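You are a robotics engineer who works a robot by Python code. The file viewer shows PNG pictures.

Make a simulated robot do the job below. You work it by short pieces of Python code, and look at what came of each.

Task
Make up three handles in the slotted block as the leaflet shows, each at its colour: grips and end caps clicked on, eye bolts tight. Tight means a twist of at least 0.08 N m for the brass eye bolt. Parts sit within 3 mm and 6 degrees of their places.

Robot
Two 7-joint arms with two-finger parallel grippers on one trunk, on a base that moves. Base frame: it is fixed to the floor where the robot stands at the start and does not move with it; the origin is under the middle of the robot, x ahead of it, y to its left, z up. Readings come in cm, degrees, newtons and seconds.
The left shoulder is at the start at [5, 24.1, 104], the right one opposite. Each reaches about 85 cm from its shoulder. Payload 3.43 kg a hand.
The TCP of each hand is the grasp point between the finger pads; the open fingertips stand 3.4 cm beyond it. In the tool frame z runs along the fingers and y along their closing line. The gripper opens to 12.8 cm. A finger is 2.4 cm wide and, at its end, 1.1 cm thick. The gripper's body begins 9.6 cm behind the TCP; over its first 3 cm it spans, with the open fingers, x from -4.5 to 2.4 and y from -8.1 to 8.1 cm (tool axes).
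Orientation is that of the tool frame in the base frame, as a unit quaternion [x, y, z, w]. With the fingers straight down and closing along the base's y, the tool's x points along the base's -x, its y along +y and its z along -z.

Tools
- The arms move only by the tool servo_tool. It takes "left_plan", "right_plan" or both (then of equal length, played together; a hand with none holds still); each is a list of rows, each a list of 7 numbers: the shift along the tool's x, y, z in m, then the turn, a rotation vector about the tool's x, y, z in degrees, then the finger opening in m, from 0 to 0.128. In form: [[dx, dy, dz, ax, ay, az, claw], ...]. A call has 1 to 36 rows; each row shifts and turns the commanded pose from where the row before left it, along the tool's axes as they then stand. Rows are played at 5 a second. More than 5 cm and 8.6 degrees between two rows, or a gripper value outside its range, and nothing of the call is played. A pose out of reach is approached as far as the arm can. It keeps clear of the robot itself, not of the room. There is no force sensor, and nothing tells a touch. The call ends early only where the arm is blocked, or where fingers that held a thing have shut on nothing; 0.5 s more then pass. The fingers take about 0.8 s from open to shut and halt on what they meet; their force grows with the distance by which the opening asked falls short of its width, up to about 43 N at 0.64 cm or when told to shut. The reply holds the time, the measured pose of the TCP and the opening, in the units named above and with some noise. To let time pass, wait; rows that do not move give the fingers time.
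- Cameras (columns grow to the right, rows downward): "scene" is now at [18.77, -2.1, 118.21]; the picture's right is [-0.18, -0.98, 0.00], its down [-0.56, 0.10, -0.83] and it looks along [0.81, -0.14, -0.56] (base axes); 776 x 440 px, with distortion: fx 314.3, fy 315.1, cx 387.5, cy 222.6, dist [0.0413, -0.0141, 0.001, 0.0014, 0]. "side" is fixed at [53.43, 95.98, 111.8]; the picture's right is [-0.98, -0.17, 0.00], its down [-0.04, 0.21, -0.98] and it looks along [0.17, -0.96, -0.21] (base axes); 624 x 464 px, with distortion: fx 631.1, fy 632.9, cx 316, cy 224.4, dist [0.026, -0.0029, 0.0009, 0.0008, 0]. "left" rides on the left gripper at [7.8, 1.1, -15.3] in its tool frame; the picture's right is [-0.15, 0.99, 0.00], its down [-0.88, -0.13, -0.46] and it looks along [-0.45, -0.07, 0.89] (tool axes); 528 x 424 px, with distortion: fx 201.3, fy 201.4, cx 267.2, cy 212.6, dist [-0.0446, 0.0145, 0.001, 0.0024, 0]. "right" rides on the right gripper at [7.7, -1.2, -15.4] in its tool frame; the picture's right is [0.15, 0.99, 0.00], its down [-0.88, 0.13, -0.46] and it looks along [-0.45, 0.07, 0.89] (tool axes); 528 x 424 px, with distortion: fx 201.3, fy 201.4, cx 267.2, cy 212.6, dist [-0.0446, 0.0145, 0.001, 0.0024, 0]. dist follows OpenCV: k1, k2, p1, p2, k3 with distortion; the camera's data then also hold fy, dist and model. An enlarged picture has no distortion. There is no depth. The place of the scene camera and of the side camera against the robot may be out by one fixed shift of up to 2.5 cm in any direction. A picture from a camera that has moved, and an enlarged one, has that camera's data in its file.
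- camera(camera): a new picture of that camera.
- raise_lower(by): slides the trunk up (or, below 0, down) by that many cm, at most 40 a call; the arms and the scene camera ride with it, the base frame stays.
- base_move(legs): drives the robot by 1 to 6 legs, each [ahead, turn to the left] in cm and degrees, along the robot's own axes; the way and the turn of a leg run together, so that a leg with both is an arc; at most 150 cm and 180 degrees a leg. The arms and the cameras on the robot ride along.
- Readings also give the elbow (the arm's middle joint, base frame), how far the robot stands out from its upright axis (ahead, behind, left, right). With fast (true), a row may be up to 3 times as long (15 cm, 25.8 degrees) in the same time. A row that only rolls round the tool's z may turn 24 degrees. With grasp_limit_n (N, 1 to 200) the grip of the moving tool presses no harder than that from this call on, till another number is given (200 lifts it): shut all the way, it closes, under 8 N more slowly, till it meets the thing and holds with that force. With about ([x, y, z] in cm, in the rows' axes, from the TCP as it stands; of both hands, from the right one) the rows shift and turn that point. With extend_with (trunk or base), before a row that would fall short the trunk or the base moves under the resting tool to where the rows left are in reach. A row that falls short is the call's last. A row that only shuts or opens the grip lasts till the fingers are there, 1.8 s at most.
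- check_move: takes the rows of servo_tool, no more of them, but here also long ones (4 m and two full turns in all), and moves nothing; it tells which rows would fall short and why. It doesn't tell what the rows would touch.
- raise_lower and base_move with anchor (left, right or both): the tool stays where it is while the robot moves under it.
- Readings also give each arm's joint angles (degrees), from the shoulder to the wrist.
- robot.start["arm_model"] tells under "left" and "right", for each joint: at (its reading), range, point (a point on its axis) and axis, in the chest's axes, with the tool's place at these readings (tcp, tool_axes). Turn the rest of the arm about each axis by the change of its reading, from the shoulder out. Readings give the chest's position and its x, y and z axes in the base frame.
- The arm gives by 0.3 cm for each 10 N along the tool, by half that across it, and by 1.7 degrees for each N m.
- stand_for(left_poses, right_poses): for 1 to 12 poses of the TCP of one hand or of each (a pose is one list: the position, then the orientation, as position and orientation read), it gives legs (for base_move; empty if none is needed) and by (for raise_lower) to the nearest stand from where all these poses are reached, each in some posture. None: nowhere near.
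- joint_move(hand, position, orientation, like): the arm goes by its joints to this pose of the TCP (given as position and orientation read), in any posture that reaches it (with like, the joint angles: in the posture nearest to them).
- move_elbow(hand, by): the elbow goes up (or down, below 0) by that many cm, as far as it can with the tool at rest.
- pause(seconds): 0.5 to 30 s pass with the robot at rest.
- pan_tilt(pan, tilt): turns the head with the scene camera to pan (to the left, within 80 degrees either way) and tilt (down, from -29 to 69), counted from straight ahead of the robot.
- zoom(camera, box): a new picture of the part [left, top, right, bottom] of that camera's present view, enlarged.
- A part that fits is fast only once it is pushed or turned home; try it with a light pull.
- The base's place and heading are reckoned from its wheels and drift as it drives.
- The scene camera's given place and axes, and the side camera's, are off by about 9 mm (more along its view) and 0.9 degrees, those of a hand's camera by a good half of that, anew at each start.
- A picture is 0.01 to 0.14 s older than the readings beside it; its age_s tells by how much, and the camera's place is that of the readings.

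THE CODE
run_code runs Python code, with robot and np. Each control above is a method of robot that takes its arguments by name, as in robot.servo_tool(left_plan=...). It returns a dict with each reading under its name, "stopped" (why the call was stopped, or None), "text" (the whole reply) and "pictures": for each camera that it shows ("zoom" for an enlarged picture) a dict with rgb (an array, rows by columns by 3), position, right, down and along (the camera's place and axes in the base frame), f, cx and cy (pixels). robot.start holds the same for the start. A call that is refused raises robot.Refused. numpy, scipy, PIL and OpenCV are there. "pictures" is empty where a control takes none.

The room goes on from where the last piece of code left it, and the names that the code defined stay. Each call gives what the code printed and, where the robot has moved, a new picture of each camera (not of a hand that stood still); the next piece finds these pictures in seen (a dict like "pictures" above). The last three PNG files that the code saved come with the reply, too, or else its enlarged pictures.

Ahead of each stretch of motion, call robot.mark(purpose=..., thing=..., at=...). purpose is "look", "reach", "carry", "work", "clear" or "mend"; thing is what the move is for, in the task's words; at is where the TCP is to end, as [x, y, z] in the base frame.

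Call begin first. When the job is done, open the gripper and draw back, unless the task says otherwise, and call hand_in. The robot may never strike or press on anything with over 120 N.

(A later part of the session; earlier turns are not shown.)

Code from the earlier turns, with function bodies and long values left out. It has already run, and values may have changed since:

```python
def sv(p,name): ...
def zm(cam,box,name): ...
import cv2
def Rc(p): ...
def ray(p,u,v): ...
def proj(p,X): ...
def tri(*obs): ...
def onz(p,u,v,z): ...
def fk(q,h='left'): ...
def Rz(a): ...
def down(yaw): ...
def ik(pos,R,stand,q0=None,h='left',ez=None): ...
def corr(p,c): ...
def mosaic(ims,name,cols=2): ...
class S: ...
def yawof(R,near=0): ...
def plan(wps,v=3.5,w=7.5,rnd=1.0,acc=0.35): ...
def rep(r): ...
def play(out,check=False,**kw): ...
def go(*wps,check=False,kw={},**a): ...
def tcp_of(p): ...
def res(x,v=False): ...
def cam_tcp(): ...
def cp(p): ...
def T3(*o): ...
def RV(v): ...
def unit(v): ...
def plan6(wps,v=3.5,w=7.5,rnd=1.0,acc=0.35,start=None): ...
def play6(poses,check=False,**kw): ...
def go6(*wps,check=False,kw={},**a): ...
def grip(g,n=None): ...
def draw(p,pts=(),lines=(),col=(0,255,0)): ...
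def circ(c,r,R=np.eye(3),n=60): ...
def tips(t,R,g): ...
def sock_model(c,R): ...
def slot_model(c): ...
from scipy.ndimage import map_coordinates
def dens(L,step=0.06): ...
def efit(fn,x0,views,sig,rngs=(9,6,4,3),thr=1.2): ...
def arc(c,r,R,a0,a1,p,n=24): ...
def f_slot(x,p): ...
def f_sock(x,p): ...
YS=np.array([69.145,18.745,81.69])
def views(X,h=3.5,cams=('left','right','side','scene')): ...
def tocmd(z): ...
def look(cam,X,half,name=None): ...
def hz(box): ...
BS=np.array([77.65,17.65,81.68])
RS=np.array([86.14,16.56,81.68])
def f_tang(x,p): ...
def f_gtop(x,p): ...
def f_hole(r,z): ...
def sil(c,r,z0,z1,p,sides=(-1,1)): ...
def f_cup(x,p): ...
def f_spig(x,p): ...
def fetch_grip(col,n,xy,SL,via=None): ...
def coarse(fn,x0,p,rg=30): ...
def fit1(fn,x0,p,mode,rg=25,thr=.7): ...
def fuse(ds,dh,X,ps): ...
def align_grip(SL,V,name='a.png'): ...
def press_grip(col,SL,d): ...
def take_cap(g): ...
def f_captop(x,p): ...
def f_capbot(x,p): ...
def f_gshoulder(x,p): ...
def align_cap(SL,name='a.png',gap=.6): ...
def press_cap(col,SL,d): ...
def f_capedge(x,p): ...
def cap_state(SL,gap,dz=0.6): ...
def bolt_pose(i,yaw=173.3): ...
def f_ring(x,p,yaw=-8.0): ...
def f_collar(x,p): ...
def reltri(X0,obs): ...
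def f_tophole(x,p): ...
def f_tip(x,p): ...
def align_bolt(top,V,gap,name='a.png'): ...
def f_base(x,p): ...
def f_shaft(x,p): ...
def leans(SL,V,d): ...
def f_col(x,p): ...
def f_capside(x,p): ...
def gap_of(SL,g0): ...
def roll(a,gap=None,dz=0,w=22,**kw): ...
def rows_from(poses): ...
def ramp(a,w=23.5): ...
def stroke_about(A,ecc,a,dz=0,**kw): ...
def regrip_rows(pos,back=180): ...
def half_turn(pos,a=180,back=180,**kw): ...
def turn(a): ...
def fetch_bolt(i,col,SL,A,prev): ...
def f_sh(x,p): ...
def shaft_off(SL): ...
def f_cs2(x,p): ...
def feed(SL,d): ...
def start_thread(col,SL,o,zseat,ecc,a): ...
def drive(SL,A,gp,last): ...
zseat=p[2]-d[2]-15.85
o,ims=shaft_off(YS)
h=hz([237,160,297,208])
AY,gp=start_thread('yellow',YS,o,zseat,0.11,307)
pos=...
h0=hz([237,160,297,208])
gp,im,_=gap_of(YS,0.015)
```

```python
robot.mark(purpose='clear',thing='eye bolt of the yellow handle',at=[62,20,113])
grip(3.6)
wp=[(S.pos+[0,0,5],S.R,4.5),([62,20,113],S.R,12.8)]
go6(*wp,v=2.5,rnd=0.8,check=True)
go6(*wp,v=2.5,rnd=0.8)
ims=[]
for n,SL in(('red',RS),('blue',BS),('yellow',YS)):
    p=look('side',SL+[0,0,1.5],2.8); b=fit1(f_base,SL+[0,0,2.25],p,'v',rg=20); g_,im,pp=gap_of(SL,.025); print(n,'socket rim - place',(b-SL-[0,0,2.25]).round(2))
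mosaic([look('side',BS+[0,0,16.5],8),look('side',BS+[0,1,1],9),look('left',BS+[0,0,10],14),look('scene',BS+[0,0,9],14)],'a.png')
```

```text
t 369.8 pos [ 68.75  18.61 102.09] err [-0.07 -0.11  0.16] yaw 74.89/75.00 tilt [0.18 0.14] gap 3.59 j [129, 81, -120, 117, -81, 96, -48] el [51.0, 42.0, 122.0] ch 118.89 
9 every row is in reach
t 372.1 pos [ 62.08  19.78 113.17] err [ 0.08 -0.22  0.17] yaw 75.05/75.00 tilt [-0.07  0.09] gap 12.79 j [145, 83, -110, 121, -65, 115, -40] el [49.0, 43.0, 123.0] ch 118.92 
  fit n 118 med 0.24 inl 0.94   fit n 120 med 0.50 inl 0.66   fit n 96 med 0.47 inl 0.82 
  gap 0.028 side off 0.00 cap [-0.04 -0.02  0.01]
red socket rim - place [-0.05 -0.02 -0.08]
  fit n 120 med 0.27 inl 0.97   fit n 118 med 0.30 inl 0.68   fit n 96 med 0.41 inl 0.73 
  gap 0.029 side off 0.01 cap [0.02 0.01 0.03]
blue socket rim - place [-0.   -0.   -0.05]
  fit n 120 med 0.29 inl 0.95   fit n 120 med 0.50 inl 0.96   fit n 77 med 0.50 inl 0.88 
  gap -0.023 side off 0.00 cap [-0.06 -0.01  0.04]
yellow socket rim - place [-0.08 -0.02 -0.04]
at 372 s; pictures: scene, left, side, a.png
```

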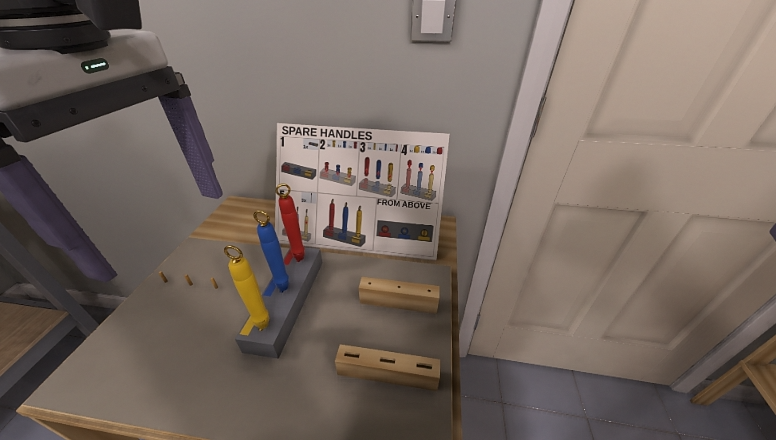

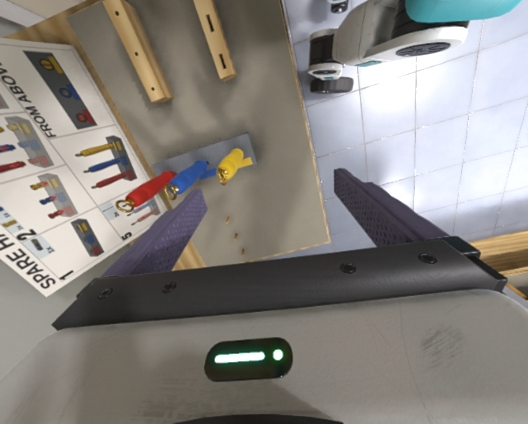

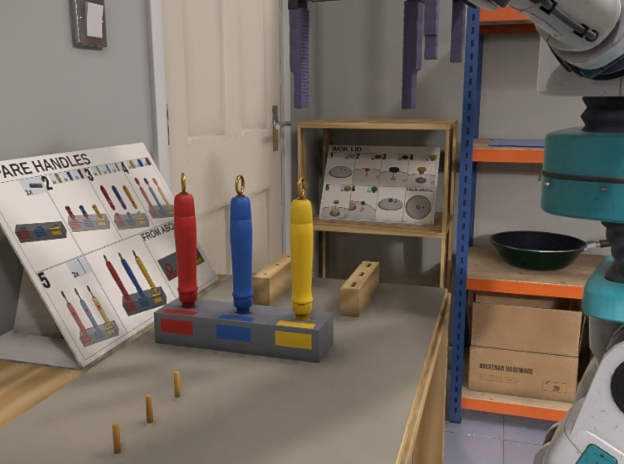

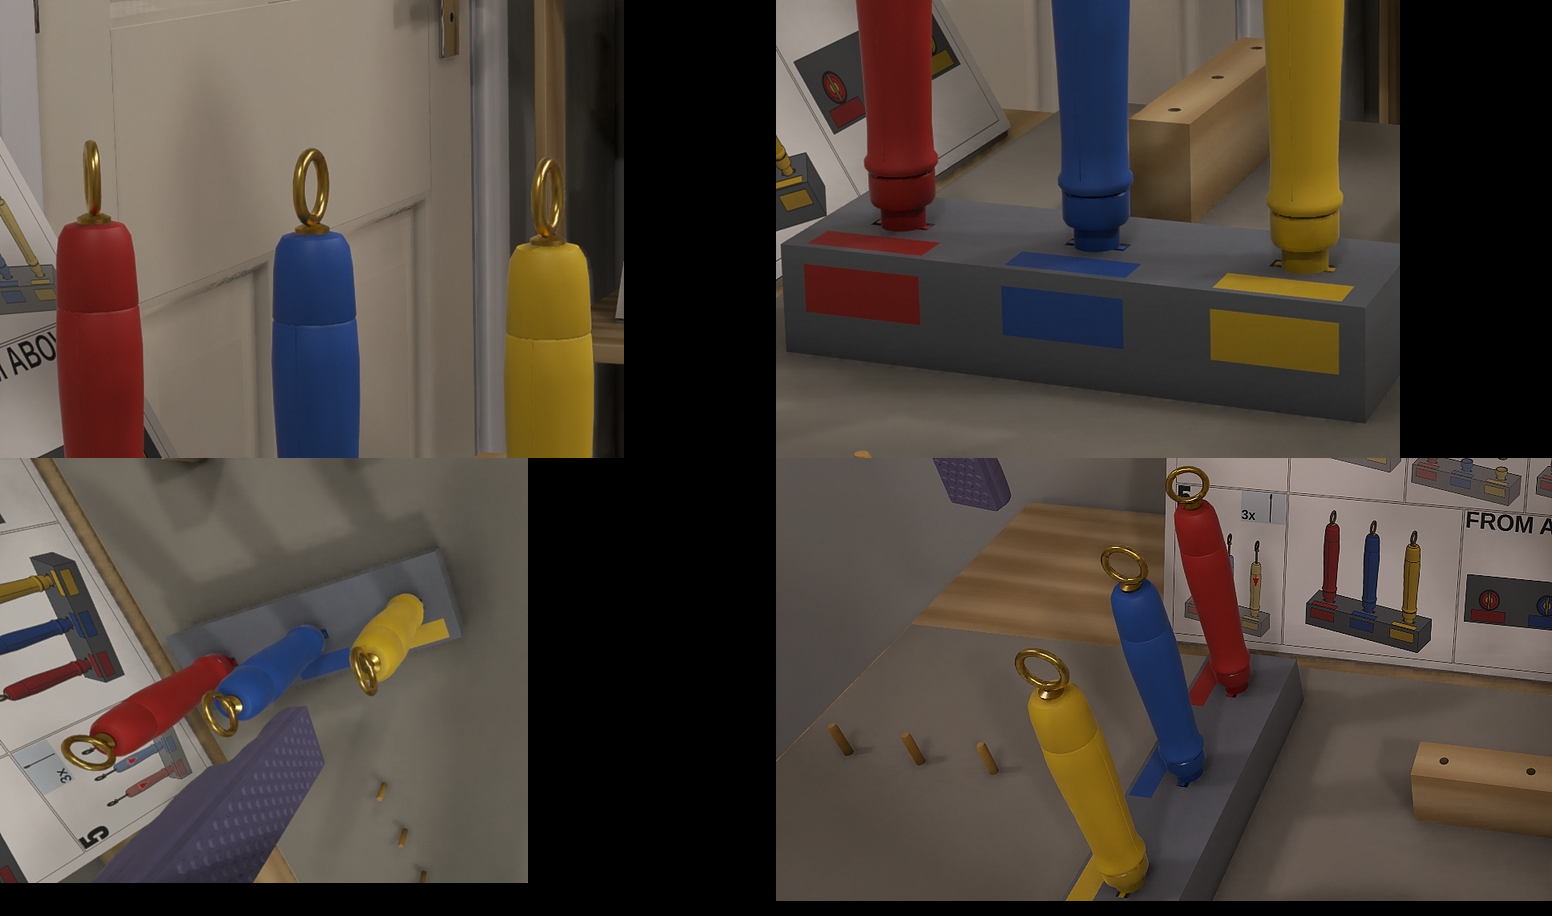

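```python
ims=[]
for n,SL in(('red',RS),('blue',BS),('yellow',YS)):
    p=look('side',SL+[0,0,2.4],2.8); b=fit1(f_base,SL+[0,0,2.25],p,'v',rg=20); im=cv2.GaussianBlur(p['rgb'].astype(np.float32).sum(2),(0,0),0.8); A=np.arange(70,92,0.2); v=[]
    for a in A:
        P=[b+[1.335*np.cos(np.radians(a)),1.335*np.sin(np.radians(a)),z] for z in np.linspace(1.05,1.9,20)]; uv=proj(cp(p),P)
        s=lambda k: map_coordinates(im,[uv[:,1],uv[:,0]+k],order=1).mean(); v.append(abs(2*s(0)-s(-3)-s(3)))
    print(n,'seam against the block: %.1f deg'%(A[np.argmax(v)]-82.75))
    ims.append(draw(p,[],[[b+Rz(-7.25)@[x,y,-2.2] for x,y in[(1.2,.15),(1.2,-.15),(-1.2,-.15),(-1.2,.15),(1.2,.15)]]]))
mosaic(ims,'a.png')
```

```text
fit n 118 med 0.26 inl 0.90 red seam against the block: -0.7 deg
  fit n 120 med 0.30 inl 0.95 blue seam against the block: -1.7 deg
  fit n 120 med 0.49 inl 0.96 yellow seam against the block: -3.5 deg
at 372 s; pictures: a.png
```

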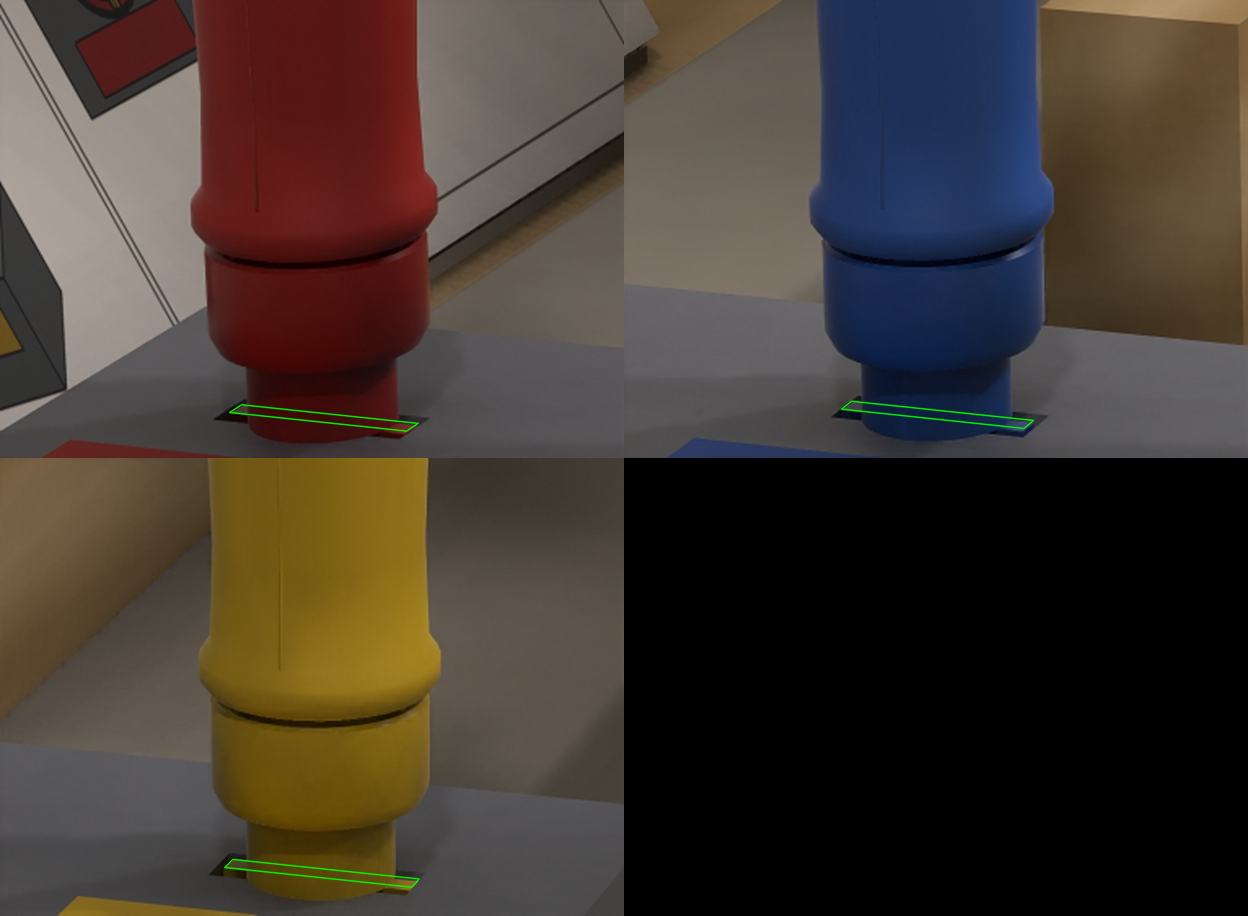

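Request:
hand_in()

```text
Handed in.
```

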